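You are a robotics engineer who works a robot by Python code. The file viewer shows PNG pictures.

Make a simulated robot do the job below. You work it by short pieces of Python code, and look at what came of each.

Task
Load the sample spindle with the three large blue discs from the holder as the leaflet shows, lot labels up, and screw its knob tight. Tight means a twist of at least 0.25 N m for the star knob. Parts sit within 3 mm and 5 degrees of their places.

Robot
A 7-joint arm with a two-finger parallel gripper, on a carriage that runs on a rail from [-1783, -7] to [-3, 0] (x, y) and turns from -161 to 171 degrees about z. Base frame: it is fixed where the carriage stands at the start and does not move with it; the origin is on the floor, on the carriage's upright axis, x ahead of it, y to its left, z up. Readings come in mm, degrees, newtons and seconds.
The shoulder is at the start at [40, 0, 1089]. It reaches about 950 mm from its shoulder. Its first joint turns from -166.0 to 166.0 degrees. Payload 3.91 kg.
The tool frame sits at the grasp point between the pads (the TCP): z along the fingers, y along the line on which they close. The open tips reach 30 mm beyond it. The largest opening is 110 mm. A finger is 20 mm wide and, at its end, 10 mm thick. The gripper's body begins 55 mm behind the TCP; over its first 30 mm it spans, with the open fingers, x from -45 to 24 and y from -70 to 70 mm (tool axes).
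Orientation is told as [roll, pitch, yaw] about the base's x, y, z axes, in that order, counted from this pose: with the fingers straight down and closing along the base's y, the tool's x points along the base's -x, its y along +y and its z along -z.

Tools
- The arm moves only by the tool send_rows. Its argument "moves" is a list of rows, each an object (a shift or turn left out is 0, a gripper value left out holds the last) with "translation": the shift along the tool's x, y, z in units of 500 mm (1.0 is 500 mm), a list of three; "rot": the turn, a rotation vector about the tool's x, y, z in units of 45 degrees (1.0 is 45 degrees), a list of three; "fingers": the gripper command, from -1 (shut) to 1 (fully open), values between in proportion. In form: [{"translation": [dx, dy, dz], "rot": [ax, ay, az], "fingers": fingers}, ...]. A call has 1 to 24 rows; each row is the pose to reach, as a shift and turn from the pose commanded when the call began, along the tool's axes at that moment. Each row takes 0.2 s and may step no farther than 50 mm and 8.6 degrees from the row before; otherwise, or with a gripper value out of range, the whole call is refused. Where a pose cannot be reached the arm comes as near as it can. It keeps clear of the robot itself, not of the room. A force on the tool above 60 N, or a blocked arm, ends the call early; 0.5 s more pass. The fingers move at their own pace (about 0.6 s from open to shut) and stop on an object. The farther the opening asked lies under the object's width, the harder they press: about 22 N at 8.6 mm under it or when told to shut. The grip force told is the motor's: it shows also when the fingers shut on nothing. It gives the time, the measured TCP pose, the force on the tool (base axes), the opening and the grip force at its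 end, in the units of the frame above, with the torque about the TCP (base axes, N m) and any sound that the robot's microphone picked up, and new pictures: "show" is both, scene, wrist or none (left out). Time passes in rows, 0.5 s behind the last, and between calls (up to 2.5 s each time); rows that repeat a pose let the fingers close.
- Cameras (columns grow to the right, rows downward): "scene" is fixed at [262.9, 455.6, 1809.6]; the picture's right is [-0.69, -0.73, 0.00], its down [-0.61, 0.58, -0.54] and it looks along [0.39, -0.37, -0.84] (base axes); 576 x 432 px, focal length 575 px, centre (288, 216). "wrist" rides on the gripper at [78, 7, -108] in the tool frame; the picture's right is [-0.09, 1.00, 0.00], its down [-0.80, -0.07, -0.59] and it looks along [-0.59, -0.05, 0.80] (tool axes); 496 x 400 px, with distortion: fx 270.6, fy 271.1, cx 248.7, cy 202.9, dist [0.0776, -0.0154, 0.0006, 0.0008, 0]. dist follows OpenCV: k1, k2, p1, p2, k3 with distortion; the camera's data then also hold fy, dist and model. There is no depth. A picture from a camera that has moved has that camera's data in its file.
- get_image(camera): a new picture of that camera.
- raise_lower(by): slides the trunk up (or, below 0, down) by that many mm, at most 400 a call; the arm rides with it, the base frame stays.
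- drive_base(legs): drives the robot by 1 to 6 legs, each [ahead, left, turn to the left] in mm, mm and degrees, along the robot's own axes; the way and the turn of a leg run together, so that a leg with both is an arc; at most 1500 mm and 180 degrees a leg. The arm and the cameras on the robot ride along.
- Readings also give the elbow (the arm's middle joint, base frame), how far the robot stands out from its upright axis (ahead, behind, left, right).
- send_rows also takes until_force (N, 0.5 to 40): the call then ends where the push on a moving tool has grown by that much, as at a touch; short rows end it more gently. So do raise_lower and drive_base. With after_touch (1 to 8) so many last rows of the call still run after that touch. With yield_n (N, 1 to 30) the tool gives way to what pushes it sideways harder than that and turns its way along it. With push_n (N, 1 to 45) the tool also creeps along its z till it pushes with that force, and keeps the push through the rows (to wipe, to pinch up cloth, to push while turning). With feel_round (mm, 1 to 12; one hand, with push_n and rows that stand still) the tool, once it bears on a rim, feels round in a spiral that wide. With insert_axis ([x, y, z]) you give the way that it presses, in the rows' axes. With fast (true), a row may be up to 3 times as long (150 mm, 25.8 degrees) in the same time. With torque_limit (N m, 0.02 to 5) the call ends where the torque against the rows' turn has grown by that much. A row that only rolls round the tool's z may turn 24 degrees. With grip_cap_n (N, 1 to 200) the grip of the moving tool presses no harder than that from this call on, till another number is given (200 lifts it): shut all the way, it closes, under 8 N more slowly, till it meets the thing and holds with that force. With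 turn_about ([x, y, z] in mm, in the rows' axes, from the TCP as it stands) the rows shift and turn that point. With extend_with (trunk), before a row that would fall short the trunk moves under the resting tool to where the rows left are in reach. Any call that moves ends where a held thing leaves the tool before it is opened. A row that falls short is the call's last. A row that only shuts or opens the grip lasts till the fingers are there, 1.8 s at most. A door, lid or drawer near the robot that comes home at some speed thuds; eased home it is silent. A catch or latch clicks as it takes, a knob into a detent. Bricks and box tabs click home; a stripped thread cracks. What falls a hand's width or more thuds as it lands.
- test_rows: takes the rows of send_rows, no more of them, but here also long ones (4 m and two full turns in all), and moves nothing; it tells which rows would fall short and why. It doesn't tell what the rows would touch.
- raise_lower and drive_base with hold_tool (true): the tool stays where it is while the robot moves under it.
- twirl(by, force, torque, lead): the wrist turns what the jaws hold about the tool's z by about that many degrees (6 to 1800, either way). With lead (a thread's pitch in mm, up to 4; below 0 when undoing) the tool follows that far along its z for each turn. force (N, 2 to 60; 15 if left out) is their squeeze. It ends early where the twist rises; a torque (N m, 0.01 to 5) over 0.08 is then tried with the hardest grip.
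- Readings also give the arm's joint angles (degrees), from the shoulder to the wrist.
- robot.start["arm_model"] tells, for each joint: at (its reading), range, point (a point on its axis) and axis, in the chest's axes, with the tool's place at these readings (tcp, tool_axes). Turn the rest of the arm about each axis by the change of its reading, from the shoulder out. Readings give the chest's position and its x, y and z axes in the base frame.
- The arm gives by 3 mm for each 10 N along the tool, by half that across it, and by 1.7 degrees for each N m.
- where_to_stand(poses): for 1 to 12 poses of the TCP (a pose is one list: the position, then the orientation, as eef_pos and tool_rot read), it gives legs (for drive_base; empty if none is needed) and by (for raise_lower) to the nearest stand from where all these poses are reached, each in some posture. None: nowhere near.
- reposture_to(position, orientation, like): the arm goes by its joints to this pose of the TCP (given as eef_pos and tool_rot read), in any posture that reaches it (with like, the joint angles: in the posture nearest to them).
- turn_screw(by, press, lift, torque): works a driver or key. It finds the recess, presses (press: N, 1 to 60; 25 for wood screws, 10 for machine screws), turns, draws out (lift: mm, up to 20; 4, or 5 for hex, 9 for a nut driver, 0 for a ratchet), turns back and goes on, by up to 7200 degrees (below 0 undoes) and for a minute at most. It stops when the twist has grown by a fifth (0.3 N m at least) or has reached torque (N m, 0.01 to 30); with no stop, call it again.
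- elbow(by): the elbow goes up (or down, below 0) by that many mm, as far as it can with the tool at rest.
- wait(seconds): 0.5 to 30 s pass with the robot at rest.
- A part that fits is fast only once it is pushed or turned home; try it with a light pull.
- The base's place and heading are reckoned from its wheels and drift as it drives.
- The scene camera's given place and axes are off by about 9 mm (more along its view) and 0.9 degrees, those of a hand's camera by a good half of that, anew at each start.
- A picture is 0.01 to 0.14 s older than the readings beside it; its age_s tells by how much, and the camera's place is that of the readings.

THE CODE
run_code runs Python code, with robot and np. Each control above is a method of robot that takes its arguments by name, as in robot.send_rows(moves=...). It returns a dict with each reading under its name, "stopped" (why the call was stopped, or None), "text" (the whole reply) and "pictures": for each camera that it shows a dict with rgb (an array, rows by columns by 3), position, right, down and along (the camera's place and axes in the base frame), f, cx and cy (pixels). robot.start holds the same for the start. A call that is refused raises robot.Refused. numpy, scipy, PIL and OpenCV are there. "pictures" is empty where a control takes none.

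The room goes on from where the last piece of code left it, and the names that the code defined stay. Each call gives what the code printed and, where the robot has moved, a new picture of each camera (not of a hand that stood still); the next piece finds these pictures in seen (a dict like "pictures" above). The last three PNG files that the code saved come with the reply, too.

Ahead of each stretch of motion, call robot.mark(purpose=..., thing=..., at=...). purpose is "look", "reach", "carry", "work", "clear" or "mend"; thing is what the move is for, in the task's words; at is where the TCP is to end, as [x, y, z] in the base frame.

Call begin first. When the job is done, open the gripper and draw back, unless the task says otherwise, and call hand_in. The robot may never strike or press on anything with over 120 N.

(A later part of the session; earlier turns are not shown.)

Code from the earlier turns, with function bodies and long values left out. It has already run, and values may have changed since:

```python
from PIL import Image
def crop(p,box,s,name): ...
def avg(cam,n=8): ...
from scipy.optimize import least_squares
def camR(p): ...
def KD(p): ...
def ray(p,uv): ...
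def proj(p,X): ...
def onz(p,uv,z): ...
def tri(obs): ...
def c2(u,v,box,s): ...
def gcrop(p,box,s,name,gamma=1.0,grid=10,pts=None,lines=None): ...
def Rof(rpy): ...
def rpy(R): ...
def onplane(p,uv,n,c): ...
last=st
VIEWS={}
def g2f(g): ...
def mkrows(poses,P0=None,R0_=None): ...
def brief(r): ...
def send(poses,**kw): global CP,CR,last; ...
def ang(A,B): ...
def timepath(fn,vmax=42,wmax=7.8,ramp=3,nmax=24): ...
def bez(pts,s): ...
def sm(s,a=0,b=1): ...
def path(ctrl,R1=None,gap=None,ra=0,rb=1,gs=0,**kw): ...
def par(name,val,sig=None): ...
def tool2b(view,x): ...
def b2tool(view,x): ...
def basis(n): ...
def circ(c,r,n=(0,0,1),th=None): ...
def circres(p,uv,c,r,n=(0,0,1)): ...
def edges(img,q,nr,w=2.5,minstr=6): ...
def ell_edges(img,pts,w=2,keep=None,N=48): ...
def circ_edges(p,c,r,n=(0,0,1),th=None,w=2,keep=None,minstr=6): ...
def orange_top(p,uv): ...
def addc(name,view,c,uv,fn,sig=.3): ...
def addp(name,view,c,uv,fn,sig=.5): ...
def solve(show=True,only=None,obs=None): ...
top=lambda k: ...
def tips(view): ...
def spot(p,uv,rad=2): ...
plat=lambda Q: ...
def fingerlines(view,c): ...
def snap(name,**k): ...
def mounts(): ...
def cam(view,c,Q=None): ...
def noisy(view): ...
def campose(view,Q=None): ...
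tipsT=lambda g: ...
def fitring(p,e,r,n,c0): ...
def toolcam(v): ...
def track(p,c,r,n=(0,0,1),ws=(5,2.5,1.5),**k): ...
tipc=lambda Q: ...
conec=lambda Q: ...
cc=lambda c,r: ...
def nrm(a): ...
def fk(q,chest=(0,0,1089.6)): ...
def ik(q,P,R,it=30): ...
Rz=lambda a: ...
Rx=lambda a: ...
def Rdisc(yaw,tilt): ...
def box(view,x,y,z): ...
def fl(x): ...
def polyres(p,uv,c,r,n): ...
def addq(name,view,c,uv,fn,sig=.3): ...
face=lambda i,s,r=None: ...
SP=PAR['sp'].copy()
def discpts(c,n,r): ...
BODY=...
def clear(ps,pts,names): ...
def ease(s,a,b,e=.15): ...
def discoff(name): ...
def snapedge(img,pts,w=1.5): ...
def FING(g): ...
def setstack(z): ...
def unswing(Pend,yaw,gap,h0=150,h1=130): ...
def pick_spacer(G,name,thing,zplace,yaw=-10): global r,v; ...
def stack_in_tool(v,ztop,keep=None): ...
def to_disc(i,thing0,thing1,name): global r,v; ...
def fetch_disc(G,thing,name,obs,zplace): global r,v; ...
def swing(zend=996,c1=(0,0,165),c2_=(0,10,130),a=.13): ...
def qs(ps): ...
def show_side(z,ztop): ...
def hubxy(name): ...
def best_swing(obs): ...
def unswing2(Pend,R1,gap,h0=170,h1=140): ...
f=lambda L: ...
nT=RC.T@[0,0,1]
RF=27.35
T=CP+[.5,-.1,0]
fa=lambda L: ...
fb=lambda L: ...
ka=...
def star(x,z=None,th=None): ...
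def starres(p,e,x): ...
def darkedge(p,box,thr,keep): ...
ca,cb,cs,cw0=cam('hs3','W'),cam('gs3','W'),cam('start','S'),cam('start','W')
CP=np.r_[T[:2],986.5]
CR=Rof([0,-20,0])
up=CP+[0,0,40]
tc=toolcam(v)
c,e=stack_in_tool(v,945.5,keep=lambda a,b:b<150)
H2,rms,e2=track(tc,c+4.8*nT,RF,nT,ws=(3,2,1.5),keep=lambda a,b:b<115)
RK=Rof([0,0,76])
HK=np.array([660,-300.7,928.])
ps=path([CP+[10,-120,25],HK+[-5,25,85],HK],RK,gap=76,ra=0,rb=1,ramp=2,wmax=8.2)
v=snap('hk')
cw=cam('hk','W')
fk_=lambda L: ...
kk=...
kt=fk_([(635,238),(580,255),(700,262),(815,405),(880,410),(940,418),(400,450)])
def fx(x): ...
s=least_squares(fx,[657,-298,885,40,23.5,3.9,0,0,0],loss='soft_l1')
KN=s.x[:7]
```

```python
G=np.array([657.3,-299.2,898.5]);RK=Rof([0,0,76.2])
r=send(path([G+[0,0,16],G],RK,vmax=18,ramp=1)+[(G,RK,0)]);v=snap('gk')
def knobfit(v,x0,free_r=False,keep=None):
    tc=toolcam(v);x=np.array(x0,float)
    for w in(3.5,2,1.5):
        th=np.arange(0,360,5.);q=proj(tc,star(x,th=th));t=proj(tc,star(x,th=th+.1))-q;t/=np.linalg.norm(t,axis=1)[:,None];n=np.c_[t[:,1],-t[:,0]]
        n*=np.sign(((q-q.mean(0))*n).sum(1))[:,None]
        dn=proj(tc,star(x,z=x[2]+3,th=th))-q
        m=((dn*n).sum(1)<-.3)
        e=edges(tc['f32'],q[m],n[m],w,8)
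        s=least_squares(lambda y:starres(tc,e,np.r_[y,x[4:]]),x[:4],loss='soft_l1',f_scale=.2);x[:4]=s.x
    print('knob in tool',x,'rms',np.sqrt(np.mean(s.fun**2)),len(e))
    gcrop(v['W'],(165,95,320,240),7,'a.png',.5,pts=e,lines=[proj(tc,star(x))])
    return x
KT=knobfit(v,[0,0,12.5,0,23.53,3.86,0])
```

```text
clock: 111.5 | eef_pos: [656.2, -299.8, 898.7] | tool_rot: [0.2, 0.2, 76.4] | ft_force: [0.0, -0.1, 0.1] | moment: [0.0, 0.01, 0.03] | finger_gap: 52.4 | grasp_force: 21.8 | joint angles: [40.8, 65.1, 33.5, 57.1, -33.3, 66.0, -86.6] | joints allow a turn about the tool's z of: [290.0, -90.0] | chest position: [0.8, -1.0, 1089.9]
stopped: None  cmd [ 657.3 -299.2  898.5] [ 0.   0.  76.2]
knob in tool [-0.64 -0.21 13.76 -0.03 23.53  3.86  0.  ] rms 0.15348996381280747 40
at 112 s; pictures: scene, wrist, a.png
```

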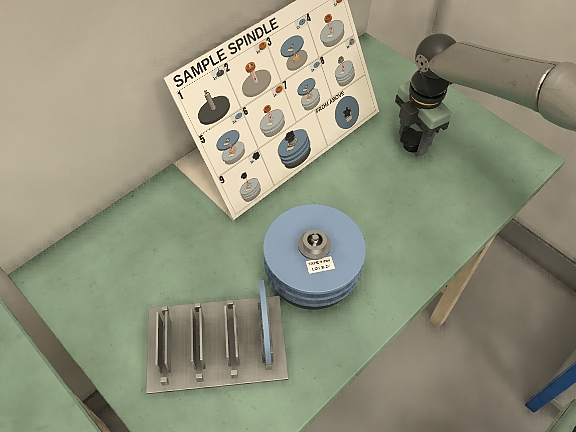

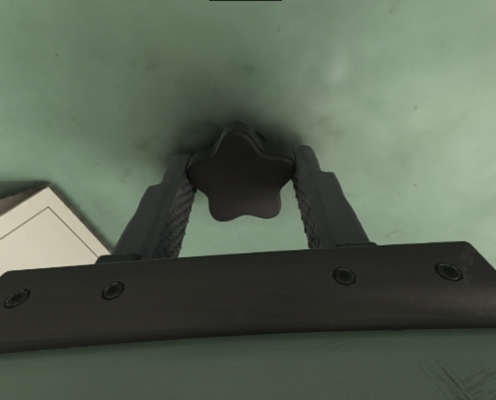

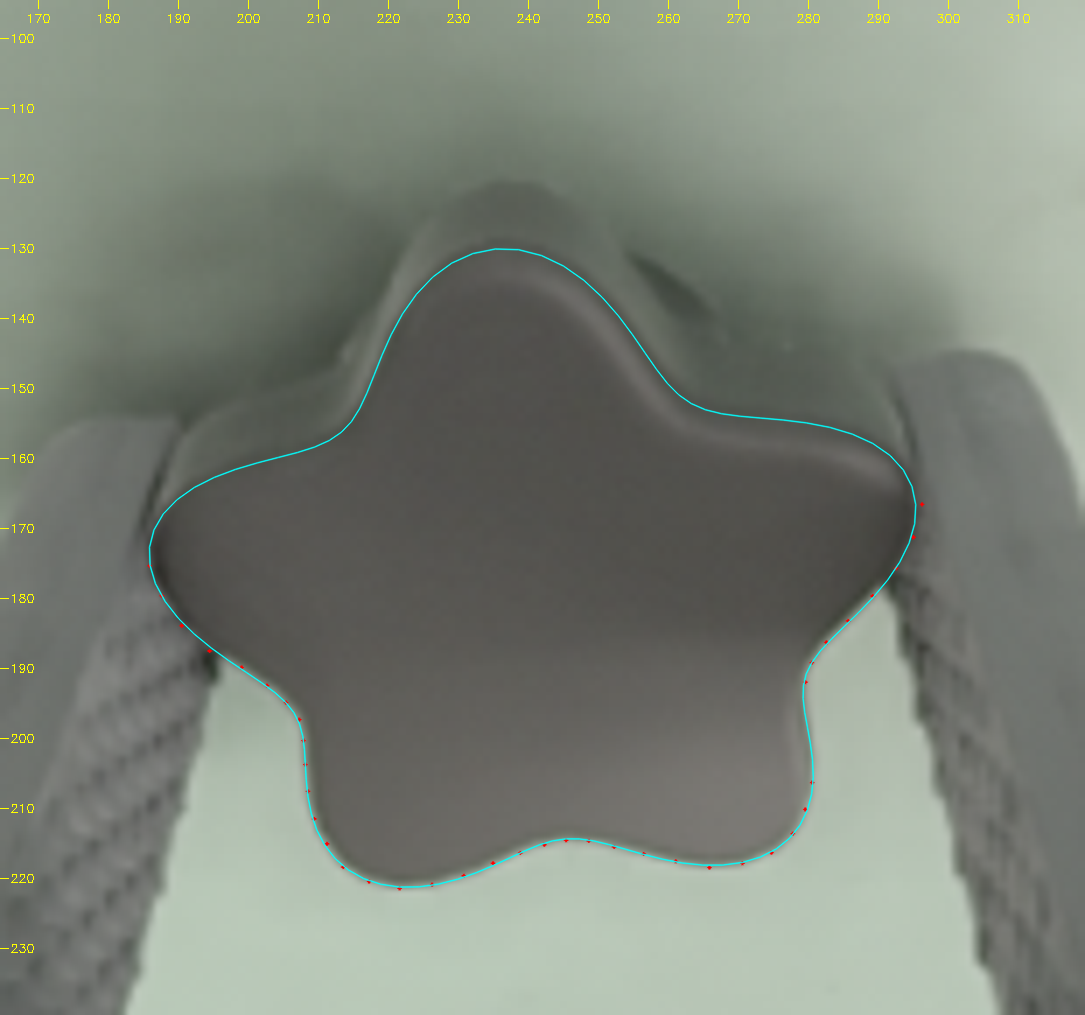

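```python
R1=Rof([0,0,150]);A=np.r_[SP+[.5,.2]-(R1@[KT[0],KT[1],0])[:2],1035.]
ps=path([CP+[-5,5,130],A+[15,-120,30],A],R1,wmax=8.2,ramp=2);print(len(ps),clear(ps,BODY,['leaf','stack']),clear(ps,discpts([0,0,41],(0,0,1),28),['stack','shaft']))
assert robot.test_rows(moves=mkrows(ps))['text'].startswith('every')
robot.mark(purpose='carry',thing='star knob',at=fl([A[0],A[1],1012]))
r=send(ps);v=snap('ak');print(r['elbow'])
KT=knobfit(v,KT)
c,e=stack_in_tool(v,945.5,keep=lambda a,b:b<175)
tc=toolcam(v)
H2,rms,e2=track(tc,c-[0,0,5],27.7,(0,0,-1),ws=(3,2,1.5),keep=lambda a,b:b<135);print('flange',H2,rms)
gcrop(v['W'],(80,0,400,260),4,'b.png',.8,pts=np.r_[e,e2]);
```

```text
14 {'leaf': 96.3, 'stack': 141.0, 'table': 100.2} {'stack': 45.0, 'shaft': 20.2, 'table': 4.2}
clock: 114.8 | eef_pos: [593.7, 64.5, 1033.8] | tool_rot: [0.1, 0.1, 149.7] | ft_force: [0.0, -0.1, -0.5] | moment: [-0.01, 0.02, -0.02] | finger_gap: 52.4 | grasp_force: 21.8 | joint angles: [29.4, 43.3, 55.5, 90.0, -37.9, 67.1, -115.7] | joints allow a turn about the tool's z of: [360.0, -70.0] | chest position: [0.9, -1.1, 1089.6]
stopped: None  cmd [ 593.69   64.12 1035.  ] [  0.   0. 150.]
[295.0, -105.5, 1350.1]
knob in tool [-0.75 -0.24 13.79 -0.06 23.53  3.86  0.  ] rms 0.1819098722821837 39
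disc top in tool [-2.71 -0.66 90.33] expected [-0.98  0.21 89.5 ] rms 0.22144901666311845 20
flange [-1.03 -0.52 81.28] 0.11245451210008338
at 115 s; pictures: scene, wrist, a.png, b.png
```

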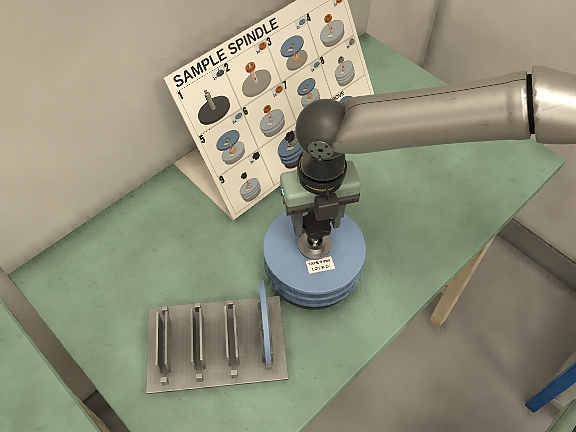

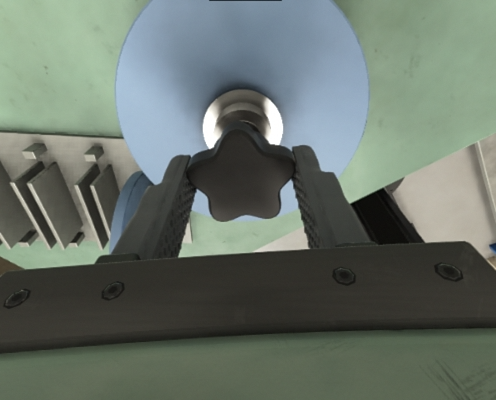

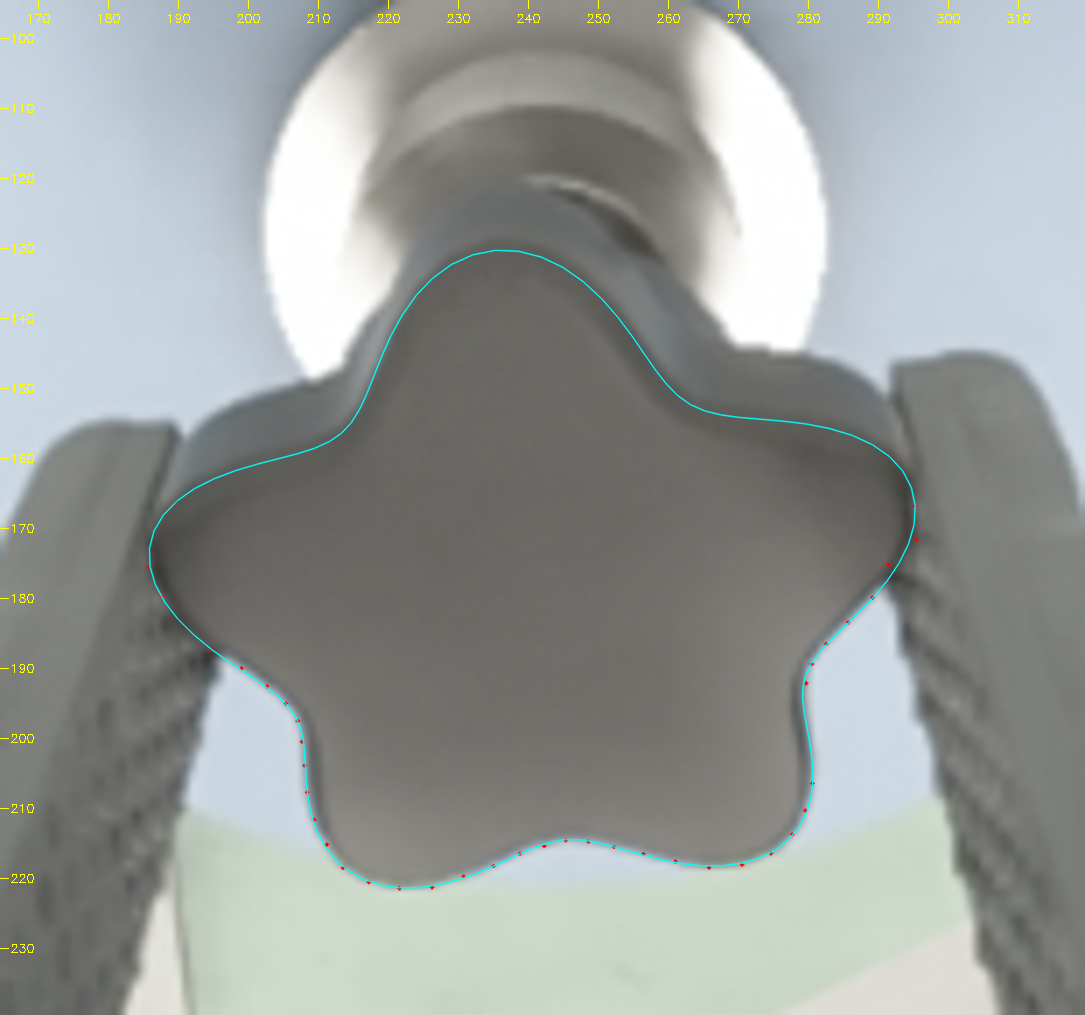

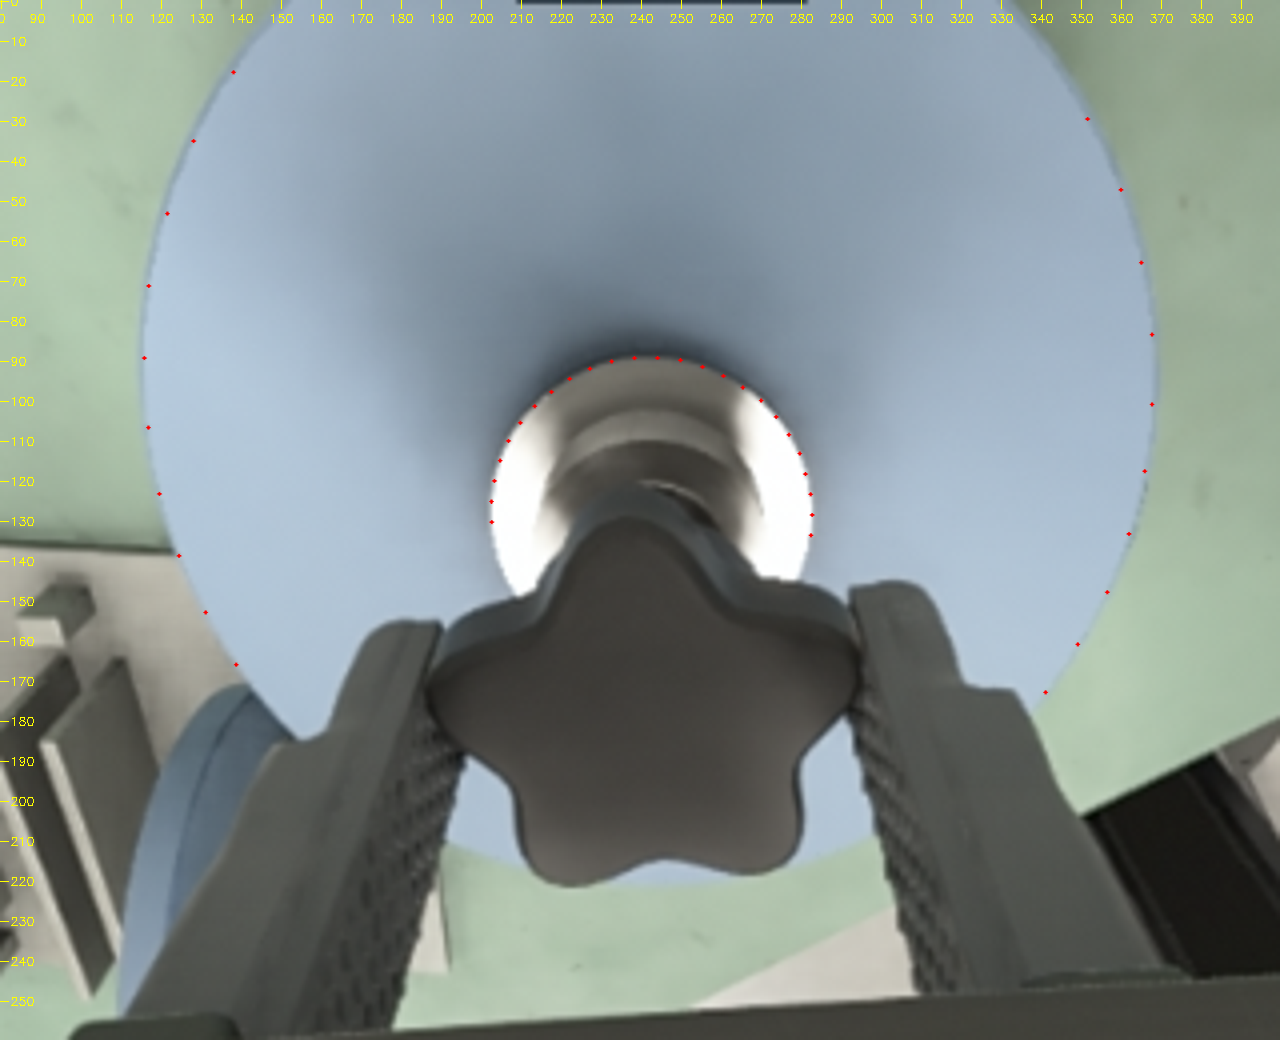

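```python
T=CP+CR@[-1.4,-.3,0];T[2]=1007
ps=[(np.r_[T[:2],z],CR) for z in(1029,1023,1019,1017,1015.5,1014,1012.5,1011,1009.5,1008,1006.5)]
r=send(ps,until_force=4);v=snap('pk');print(campose('pk')[0])
KT2=knobfit(v,KT)
c,e=stack_in_tool(v,945.5,keep=lambda a,b:b<175)
gcrop(v['S'],(285,200,345,275),14,'b.png',.6);
```

```text
clock: 117.1 | eef_pos: [592.0, 64.9, 1012.3] | tool_rot: [0.1, 0.1, 149.7] | ft_force: [-0.4, 1.3, 0.1] | moment: [-0.02, 0.0, 0.01] | finger_gap: 52.4 | grasp_force: 22.1 | joint angles: [28.8, 44.5, 54.2, 91.5, -39.1, 64.6, -114.6] | joints allow a turn about the tool's z of: [360.0, -70.0] | chest position: [0.8, -1.0, 1089.6] | stopped in row 9: the force on the tool changed by as much as was asked; the commanded pose now lies on the row's line, as far along as the tool got
stopped: stopped in row 9: the force on the tool changed by as much as was asked; the commanded pose now lies on the row's line, as far along as the tool got  cmd [ 592.    64.9 1012.3] [  0.1   0.1 149.7]
[ 591.74   64.5  1014.23]
knob in tool [-0.73 -0.24 13.81 -0.04 23.53  3.86  0.  ] rms 0.17940287796867585 39
disc top in tool [-0.82 -0.09 68.6 ] expected [ 0.76 -0.07 66.8 ] rms 0.23741407362431338 19
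at 117 s; pictures: scene, wrist, a.png, b.png
```

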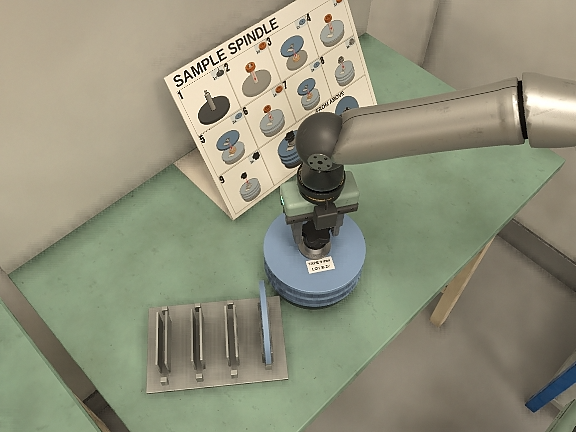

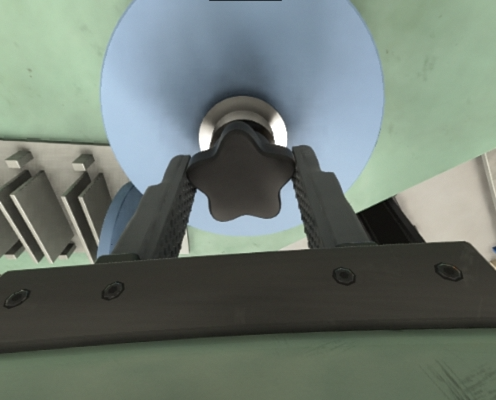

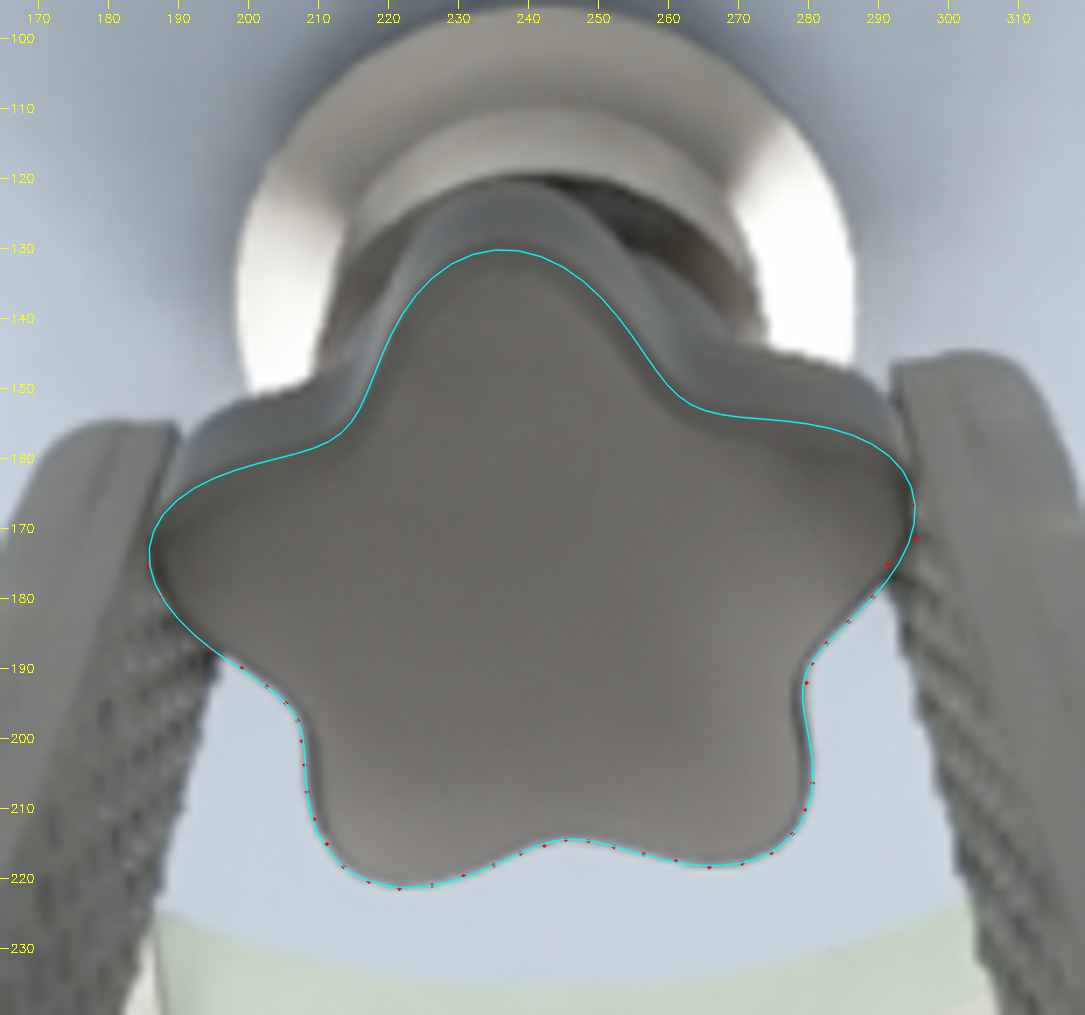

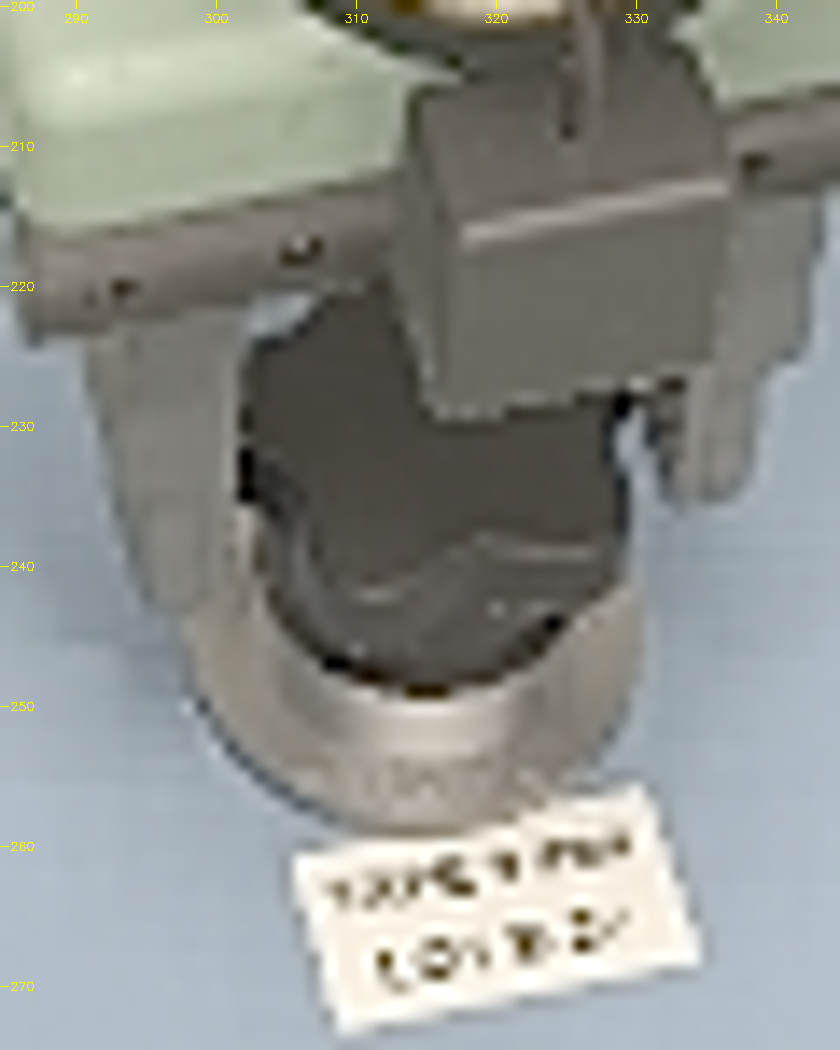

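```python
def rollrows(deg,n,dz=0,gap=None):
    w=np.array([min(1,(i+1)/2,(n-i)/2) for i in range(n)]);s=np.cumsum(w)/w.sum()
    rows=[{'rot':[0,0,float(deg*k/45)]} for k in s]
    if dz:
        for row,k in zip(rows,s): row['translation']=[0,0,float(dz*k/500)]
    if gap is not None: rows[0]['fingers']=g2f(gap)
    return rows
def raw(rows,**kw):
    global CP,CR,last,r
    r=robot.send_rows(moves=rows,**kw);last=r;CP=np.array(r['eef_pos'],float);CR=Rof(r['tool_rot']);brief(r);return r
robot.mark(purpose='work',thing='star knob',at=[592.4,64.9,1005.])
raw(rollrows(324,18),push_n=4,torque_limit=.3);v=snap('t1');print(campose('t1')[0])
KT2=knobfit(v,KT)
c,e=stack_in_tool(v,945.5,keep=lambda a,b:b<175)
```

```text
clock: 121.1 | eef_pos: [592.4, 65.2, 1010.8] | tool_rot: [0.0, 0.1, -174.0] | ft_force: [0.1, 0.2, 2.8] | moment: [0.0, 0.01, 0.04] | finger_gap: 52.4 | grasp_force: 21.9 | joint angles: [-23.3, 34.8, -23.4, 91.7, 15.6, 56.7, 168.9] | joints allow a turn about the tool's z of: [30.0, -360.0] | chest position: [0.7, -1.0, 1089.6]
[ 592.86   66.11 1011.65]
knob in tool [-0.71 -0.27 13.91  0.09 23.53  3.86  0.  ] rms 0.18189386390534773 39
disc top in tool [-0.02  0.26 65.73] expected [ 0.13  0.81 65.3 ] rms 0.4954506973872072 15
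at 121 s; pictures: scene, wrist, a.png
```

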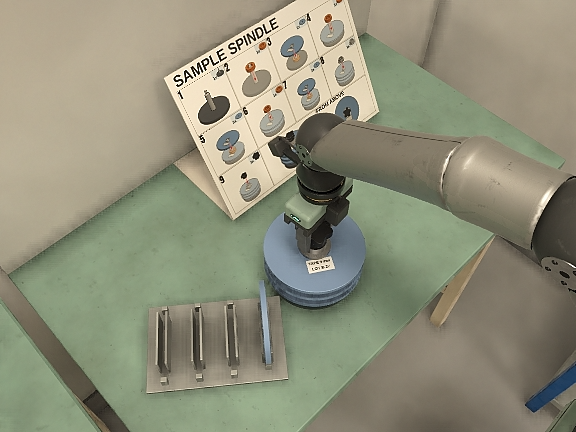

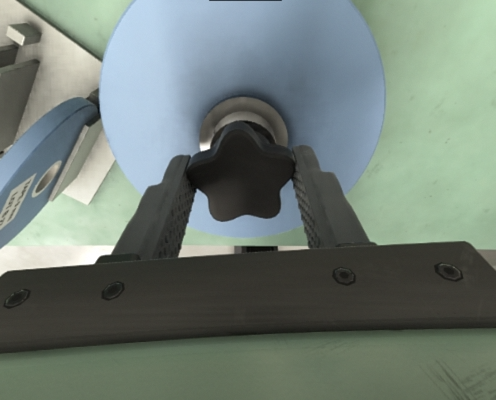

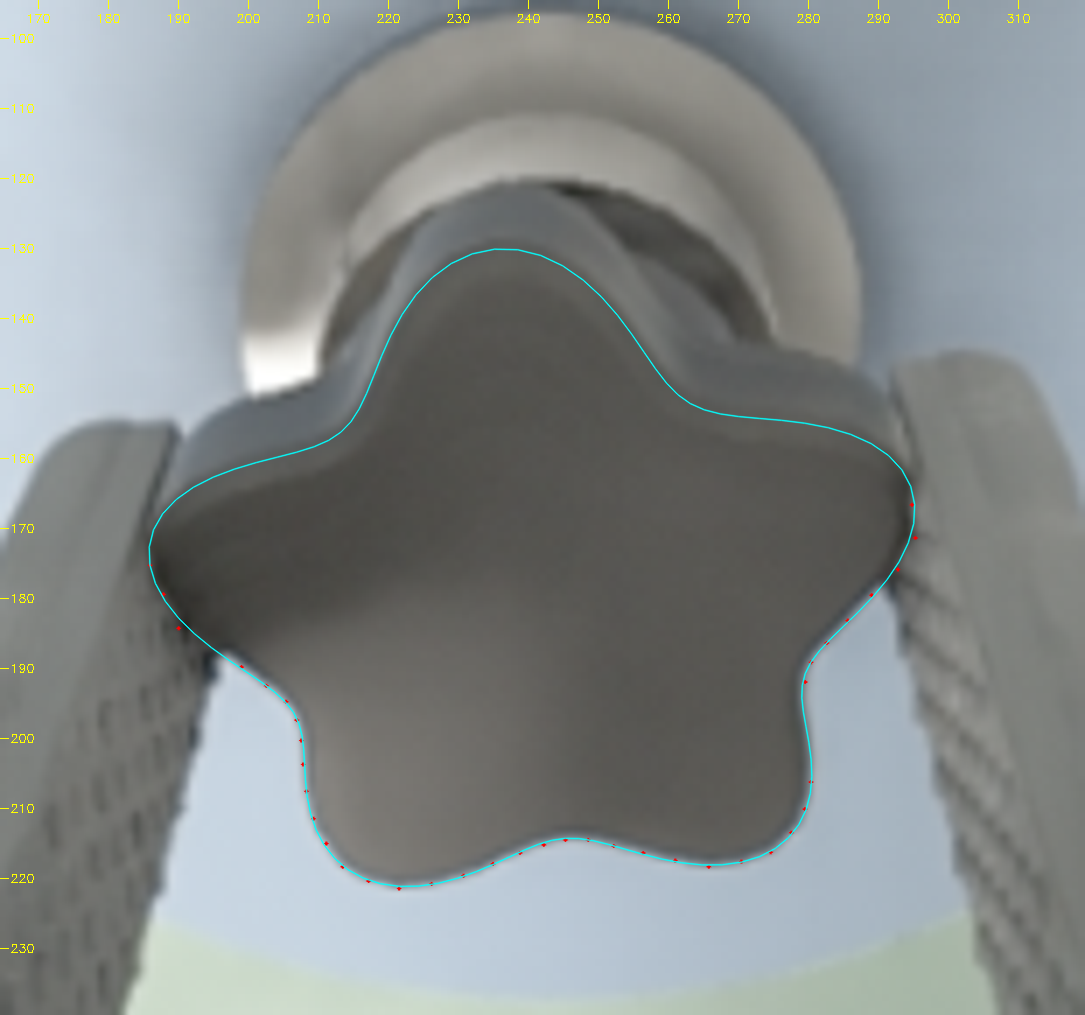

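```python
def back(deg):
    n=int(np.ceil(deg/23.9))+1
    raw([{'fingers':g2f(66)}]+rollrows(-deg,n))
back(324);v=snap('b1')
KT2=knobfit(v,[-.7,-.2,14,36,23.53,3.86,0])
```

```text
clock: 125.0 | eef_pos: [593.2, 66.1, 1008.5] | tool_rot: [0.1, -0.1, 150.3] | ft_force: [0.0, 0.6, -0.1] | moment: [0.01, 0.01, -0.02] | finger_gap: 66.4 | grasp_force: 0.0 | joint angles: [26.0, 42.5, 49.1, 91.5, -35.3, 62.6, -117.7] | joints allow a turn about the tool's z of: [360.0, -70.0] | chest position: [0.8, -1.0, 1089.7]
knob in tool [-1.03 -0.49 12.37 36.23 23.53  3.86  0.  ] rms 0.11835309042809886 42
at 125 s; pictures: scene, wrist, a.png
```

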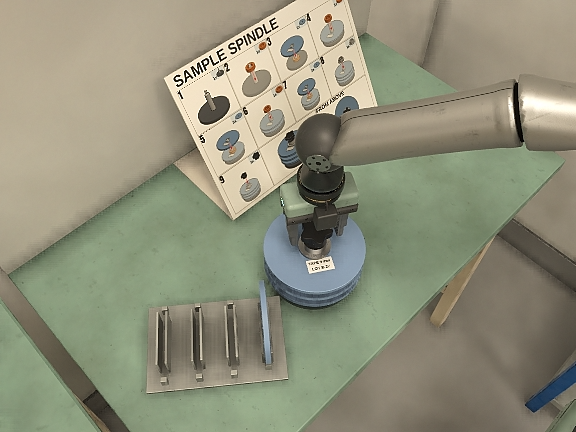

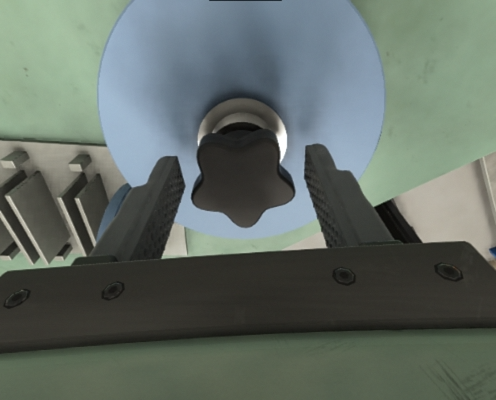

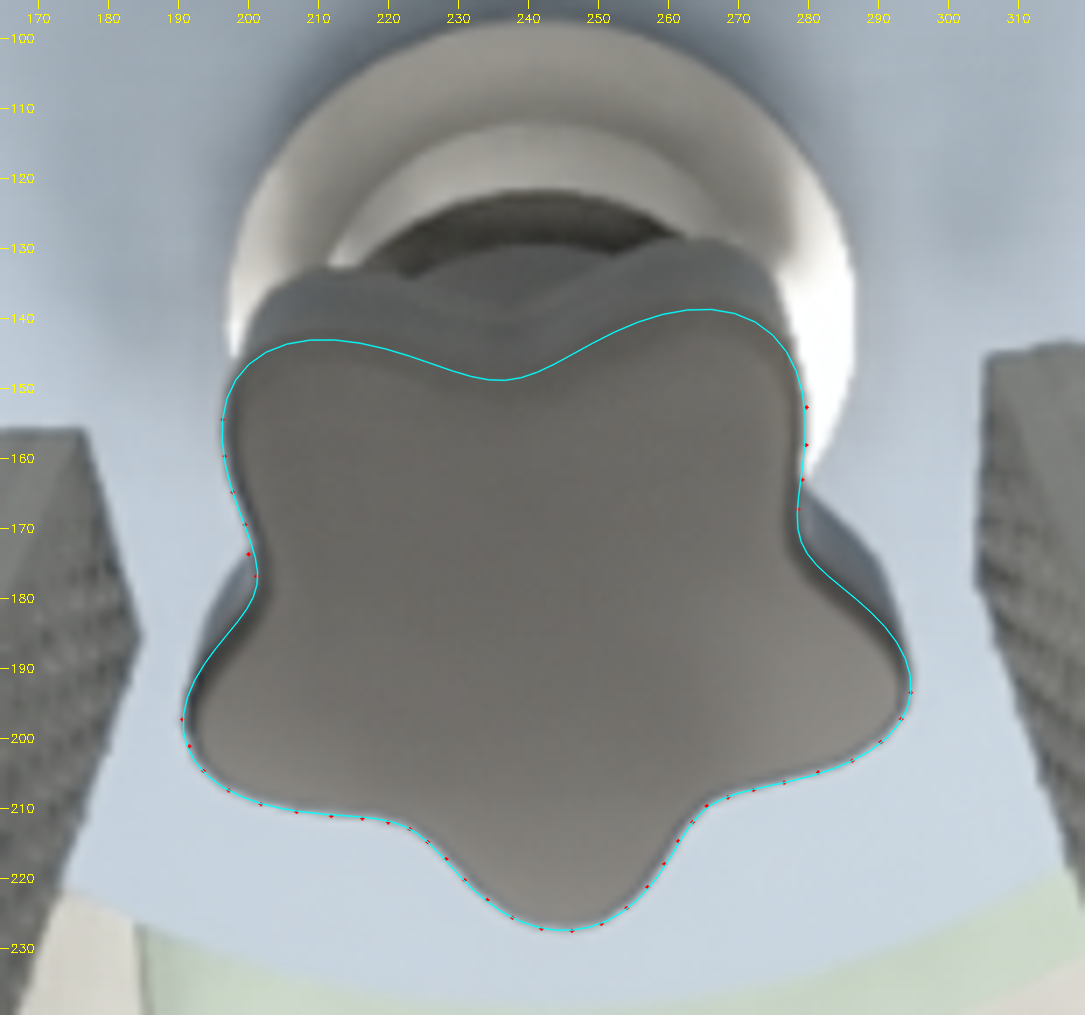

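```python
def gapread(v,ph):
    K=knobfit(v,[-.8,-.3,13,ph,23.53,3.86,0]);c,e=stack_in_tool(v,945.5,keep=lambda a,b:b<175 or (200<a<290 and b>229));print('knob over disc',c[2]-K[2]);return K
gapread(v,36)
def stroke(deg=288,n=15,tl=.3):
    return raw([{'fingers':-1}]+rollrows(deg,n),push_n=3,torque_limit=tl)
stroke();v=snap('t2');gapread(v,36)
if not r['stopped']:
    back(288);v=snap('b2');gapread(v,36)
    stroke();v=snap('t3');gapread(v,36)
```

```text
knob in tool [-1.02 -0.48 12.36 36.24 23.53  3.86  0.  ] rms 0.11808248925799332 42
disc top in tool [-1.26 -0.47 65.35] expected [ 0.54  1.58 63.  ] rms 0.23367603868045408 24
knob over disc 52.98899380211114
clock: 129.3 | eef_pos: [593.3, 64.9, 1007.8] | tool_rot: [0.3, 0.1, -138.1] | ft_force: [2.8, 2.1, 2.2] | moment: [0.01, 0.08, 0.04] | finger_gap: 52.5 | grasp_force: 22.4 | joint angles: [-20.6, 34.4, -19.4, 91.8, 12.9, 55.9, 135.2] | joints allow a turn about the tool's z of: [70.0, -360.0] | chest position: [0.9, -0.9, 1089.7]
knob in tool [-1.01 -0.22 12.31 36.07 23.53  3.86  0.  ] rms 0.1442237465980504 41
disc top in tool [-1.01 -0.04 63.14] expected [-0.85 -0.35 62.3 ] rms 0.5732564389979604 24
knob over disc 50.83064512456475
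clock: 133.4 | eef_pos: [592.9, 64.2, 1005.7] | tool_rot: [0.3, 0.0, 150.1] | ft_force: [0.3, 0.4, 0.3] | moment: [0.02, -0.03, 0.0] | finger_gap: 66.2 | grasp_force: 0.0 | joint angles: [23.7, 41.2, 45.2, 91.7, -32.5, 61.0, -119.5] | joints allow a turn about the tool's z of: [360.0, -70.0] | chest position: [0.8, -0.9, 1089.6]
knob in tool [-1.21 -0.38 10.77 36.71 23.53  3.86  0.  ] rms 0.1081178871055676 41
disc top in tool [-1.39 -0.36 62.3 ] expected [-0.26 -0.42 60.2 ] rms 0.1813314224242096 24
knob over disc 51.535202609219034
clock: 137.7 | eef_pos: [592.8, 64.6, 1005.3] | tool_rot: [0.2, -0.1, -138.1] | ft_force: [0.4, 0.8, 2.6] | moment: [-0.01, 0.14, 0.04] | finger_gap: 52.3 | grasp_force: 22.0 | joint angles: [-22.8, 35.0, -22.7, 91.9, 15.3, 55.9, 133.4] | joints allow a turn about the tool's z of: [70.0, -360.0] | chest position: [0.7, -0.9, 1089.6]
knob in tool [-1.04 -0.19 11.85 36.48 23.53  3.86  0.  ] rms 0.12495095448205001 41
disc top in tool [-1.21 -0.14 61.12] expected [-0.07 -0.12 59.8 ] rms 0.5392161395650178 23
knob over disc 49.270198815387545
at 138 s; pictures: scene, wrist, a.png
```

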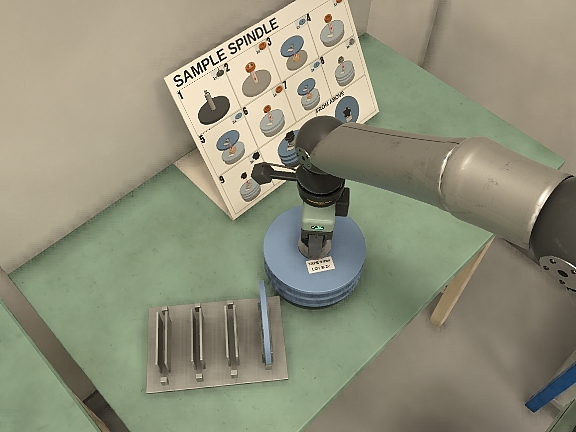

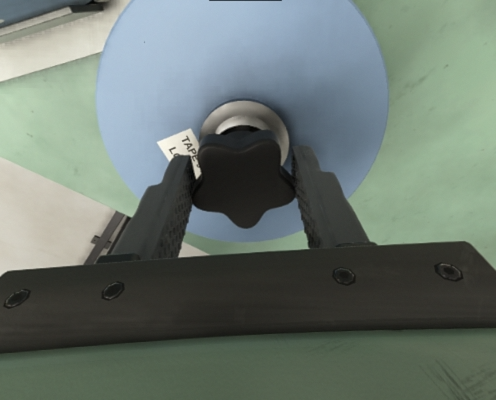

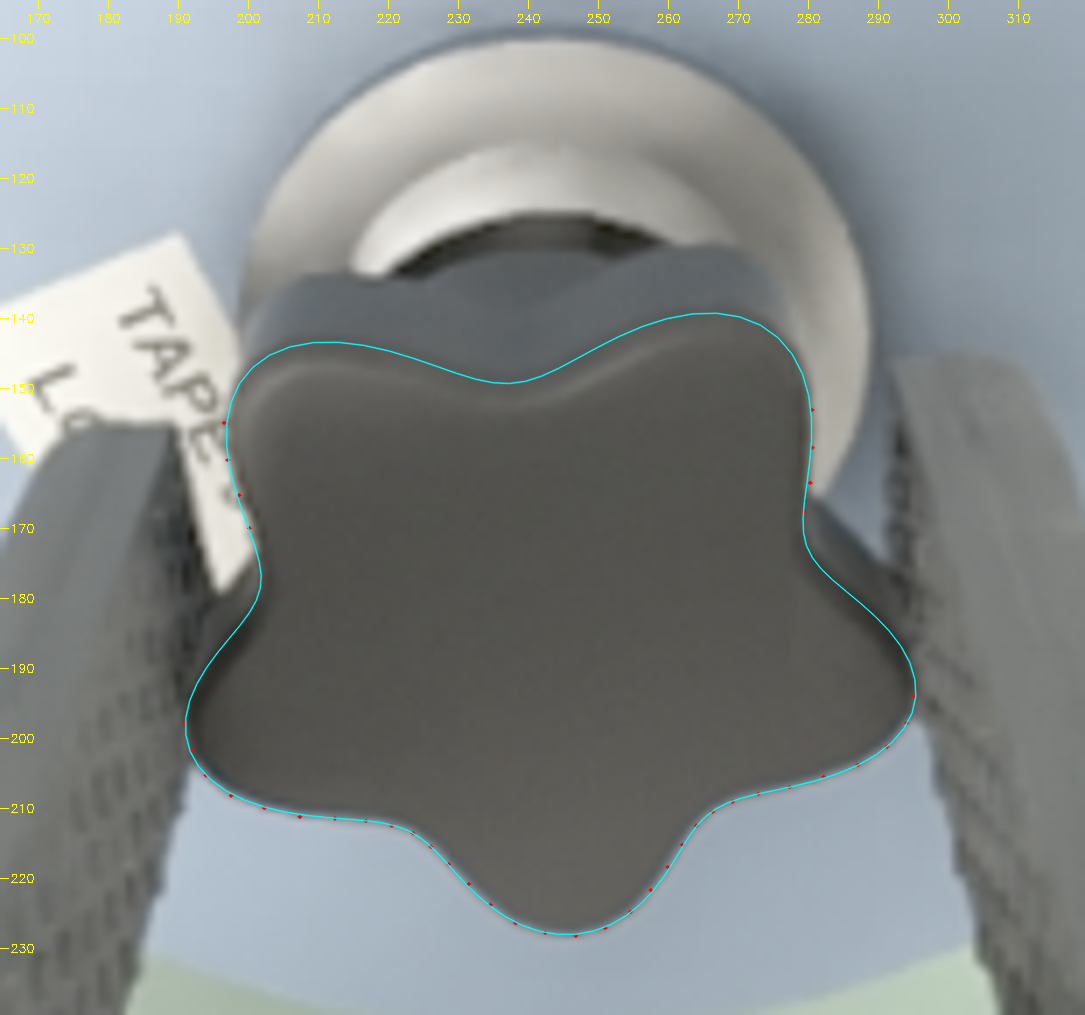

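```python
for i in(4,5):
    back(288);v=snap('b%d'%i);gapread(v,36)
    stroke(n=19 if i==4 else 23,tl=.2);v=snap('t%d'%i);gapread(v,36)
    if r['stopped']: break
```

```text
clock: 141.3 | eef_pos: [593.0, 63.9, 1005.0] | tool_rot: [0.3, 0.2, 150.2] | ft_force: [-0.3, 0.3, 0.3] | moment: [-0.03, 0.01, 0.02] | finger_gap: 66.4 | grasp_force: 0.1 | joint angles: [22.2, 40.3, 42.5, 91.8, -30.5, 60.0, -120.8] | joints allow a turn about the tool's z of: [360.0, -70.0] | chest position: [0.9, -0.9, 1089.1]
knob in tool [-1.31 -0.11 10.42 36.82 23.53  3.86  0.  ] rms 0.11542095737343697 41
disc top in tool [-1.45  0.04 60.73] expected [-0.7  -0.63 59.5 ] rms 0.21443827569914425 24
knob over disc 50.31251595842638
clock: 146.6 | eef_pos: [592.8, 64.8, 1003.0] | tool_rot: [0.2, 0.2, -138.4] | ft_force: [-2.3, 1.7, 2.4] | moment: [-0.01, 0.06, 0.02] | finger_gap: 52.4 | grasp_force: 21.9 | joint angles: [-24.4, 35.7, -25.0, 91.9, 17.2, 56.0, 132.1] | joints allow a turn about the tool's z of: [70.0, -360.0] | chest position: [0.5, -0.9, 1089.1]
knob in tool [-1.19 -0.15 10.46 36.73 23.53  3.86  0.  ] rms 0.1256666397574797 41
disc top in tool [-1.41 -0.1  58.72] expected [-0.5   0.04 57.5 ] rms 0.6027429034451864 24
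knob over disc 48.25630646144765
clock: 150.7 | eef_pos: [592.3, 64.4, 1002.1] | tool_rot: [0.2, 0.2, 150.0] | ft_force: [-0.8, 0.4, 0.0] | moment: [0.01, -0.02, 0.01] | finger_gap: 66.3 | grasp_force: 0.0 | joint angles: [20.4, 39.4, 39.6, 92.0, -28.5, 59.0, -122.2] | joints allow a turn about the tool's z of: [360.0, -70.0] | chest position: [0.7, -0.9, 1089.1]
knob in tool [-0.9  -0.32  9.57 37.33 23.53  3.86  0.  ] rms 0.11627251018937487 42
disc top in tool [-1.13 -0.3  58.28] expected [ 0.17 -0.43 56.6 ] rms 0.24902338449043146 23
knob over disc 48.708664929482595
clock: 156.4 | eef_pos: [592.5, 67.0, 1000.3] | tool_rot: [0.1, -0.1, -118.4] | ft_force: [-0.1, 1.0, 0.1] | moment: [-0.03, -0.34, -0.31] | finger_gap: 52.5 | grasp_force: 21.7 | joint angles: [-22.9, 35.5, -22.8, 92.0, 15.8, 55.7, 113.2] | joints allow a turn about the tool's z of: [90.0, -340.0] | chest position: [0.8, -0.8, 1089.0] | stopped in row 23: the torque grew by the amount asked; the commanded pose is now the measured one
knob in tool [-1.38 -0.08  9.54 37.27 23.53  3.86  0.  ] rms 0.16392481994333633 40
disc top in tool [-1.75 -0.17 56.7 ] expected [-2.06  1.34 54.81] rms 0.4660988138612682 23
knob over disc 47.156641878005935
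at 156 s; pictures: scene, wrist, a.png
```

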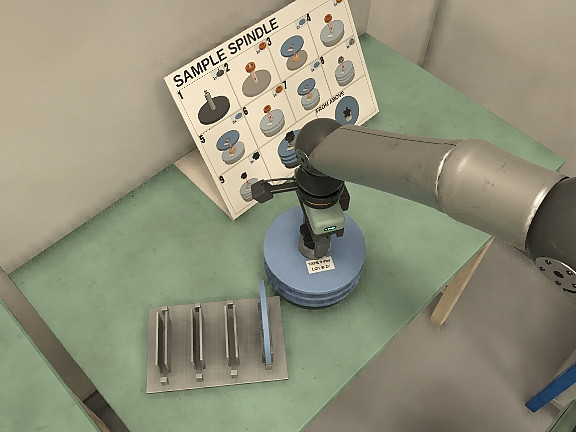

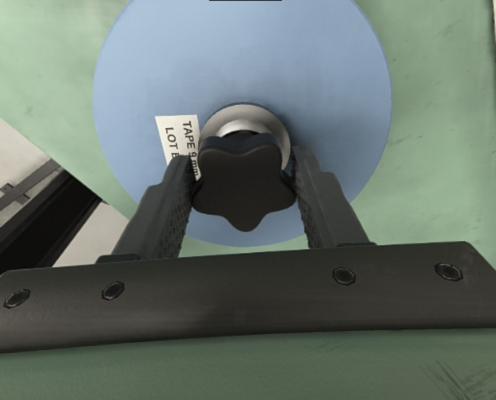

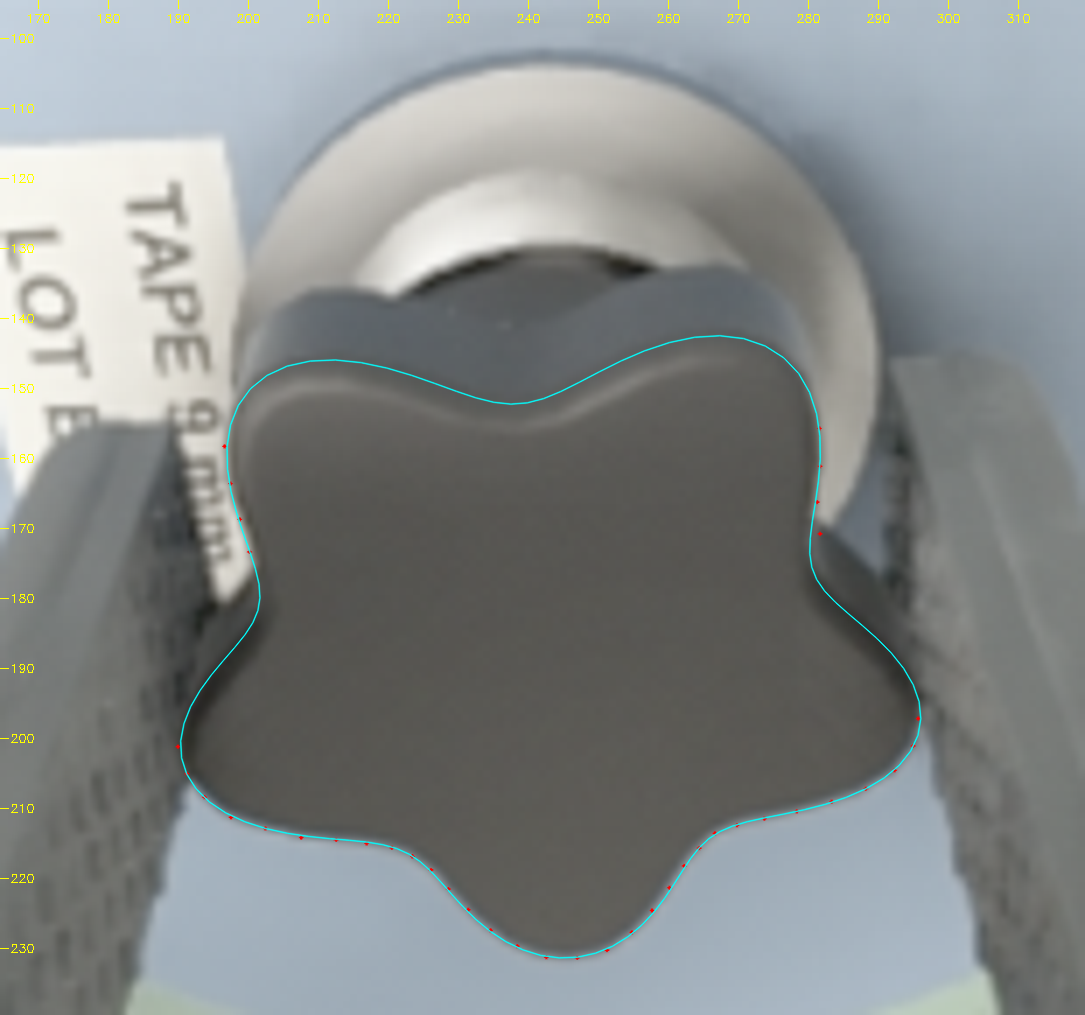

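```python
raw(rollrows(8,7),torque_limit=.75);v=snap('t6');gapread(v,36)
Image.fromarray(np.hstack([gcrop(VIEWS[k]['S'],(255,225,375,315),6,None,.8) for k in('hk','t6')])).save('b.png')
```

```text
clock: 158.8 | eef_pos: [592.7, 67.0, 1000.2] | tool_rot: [-0.1, 0.0, -124.7] | ft_force: [-2.1, -0.1, -0.4] | moment: [-0.25, -0.36, 0.45] | finger_gap: 52.5 | grasp_force: 22.1 | joint angles: [-24.0, 35.8, -24.3, 91.9, 16.8, 55.9, 118.9] | joints allow a turn about the tool's z of: [80.0, -350.0] | chest position: [0.8, -1.0, 1089.1]
knob in tool [-1.36 -0.18  9.43 36.81 23.53  3.86  0.  ] rms 0.12437114297006596 40
disc top in tool [-1.59 -0.25 56.67] expected [-2.1   1.59 54.7 ] rms 0.5102751590125234 24
knob over disc 47.242012960276625
at 159 s; pictures: scene, wrist, a.png, b.png
```

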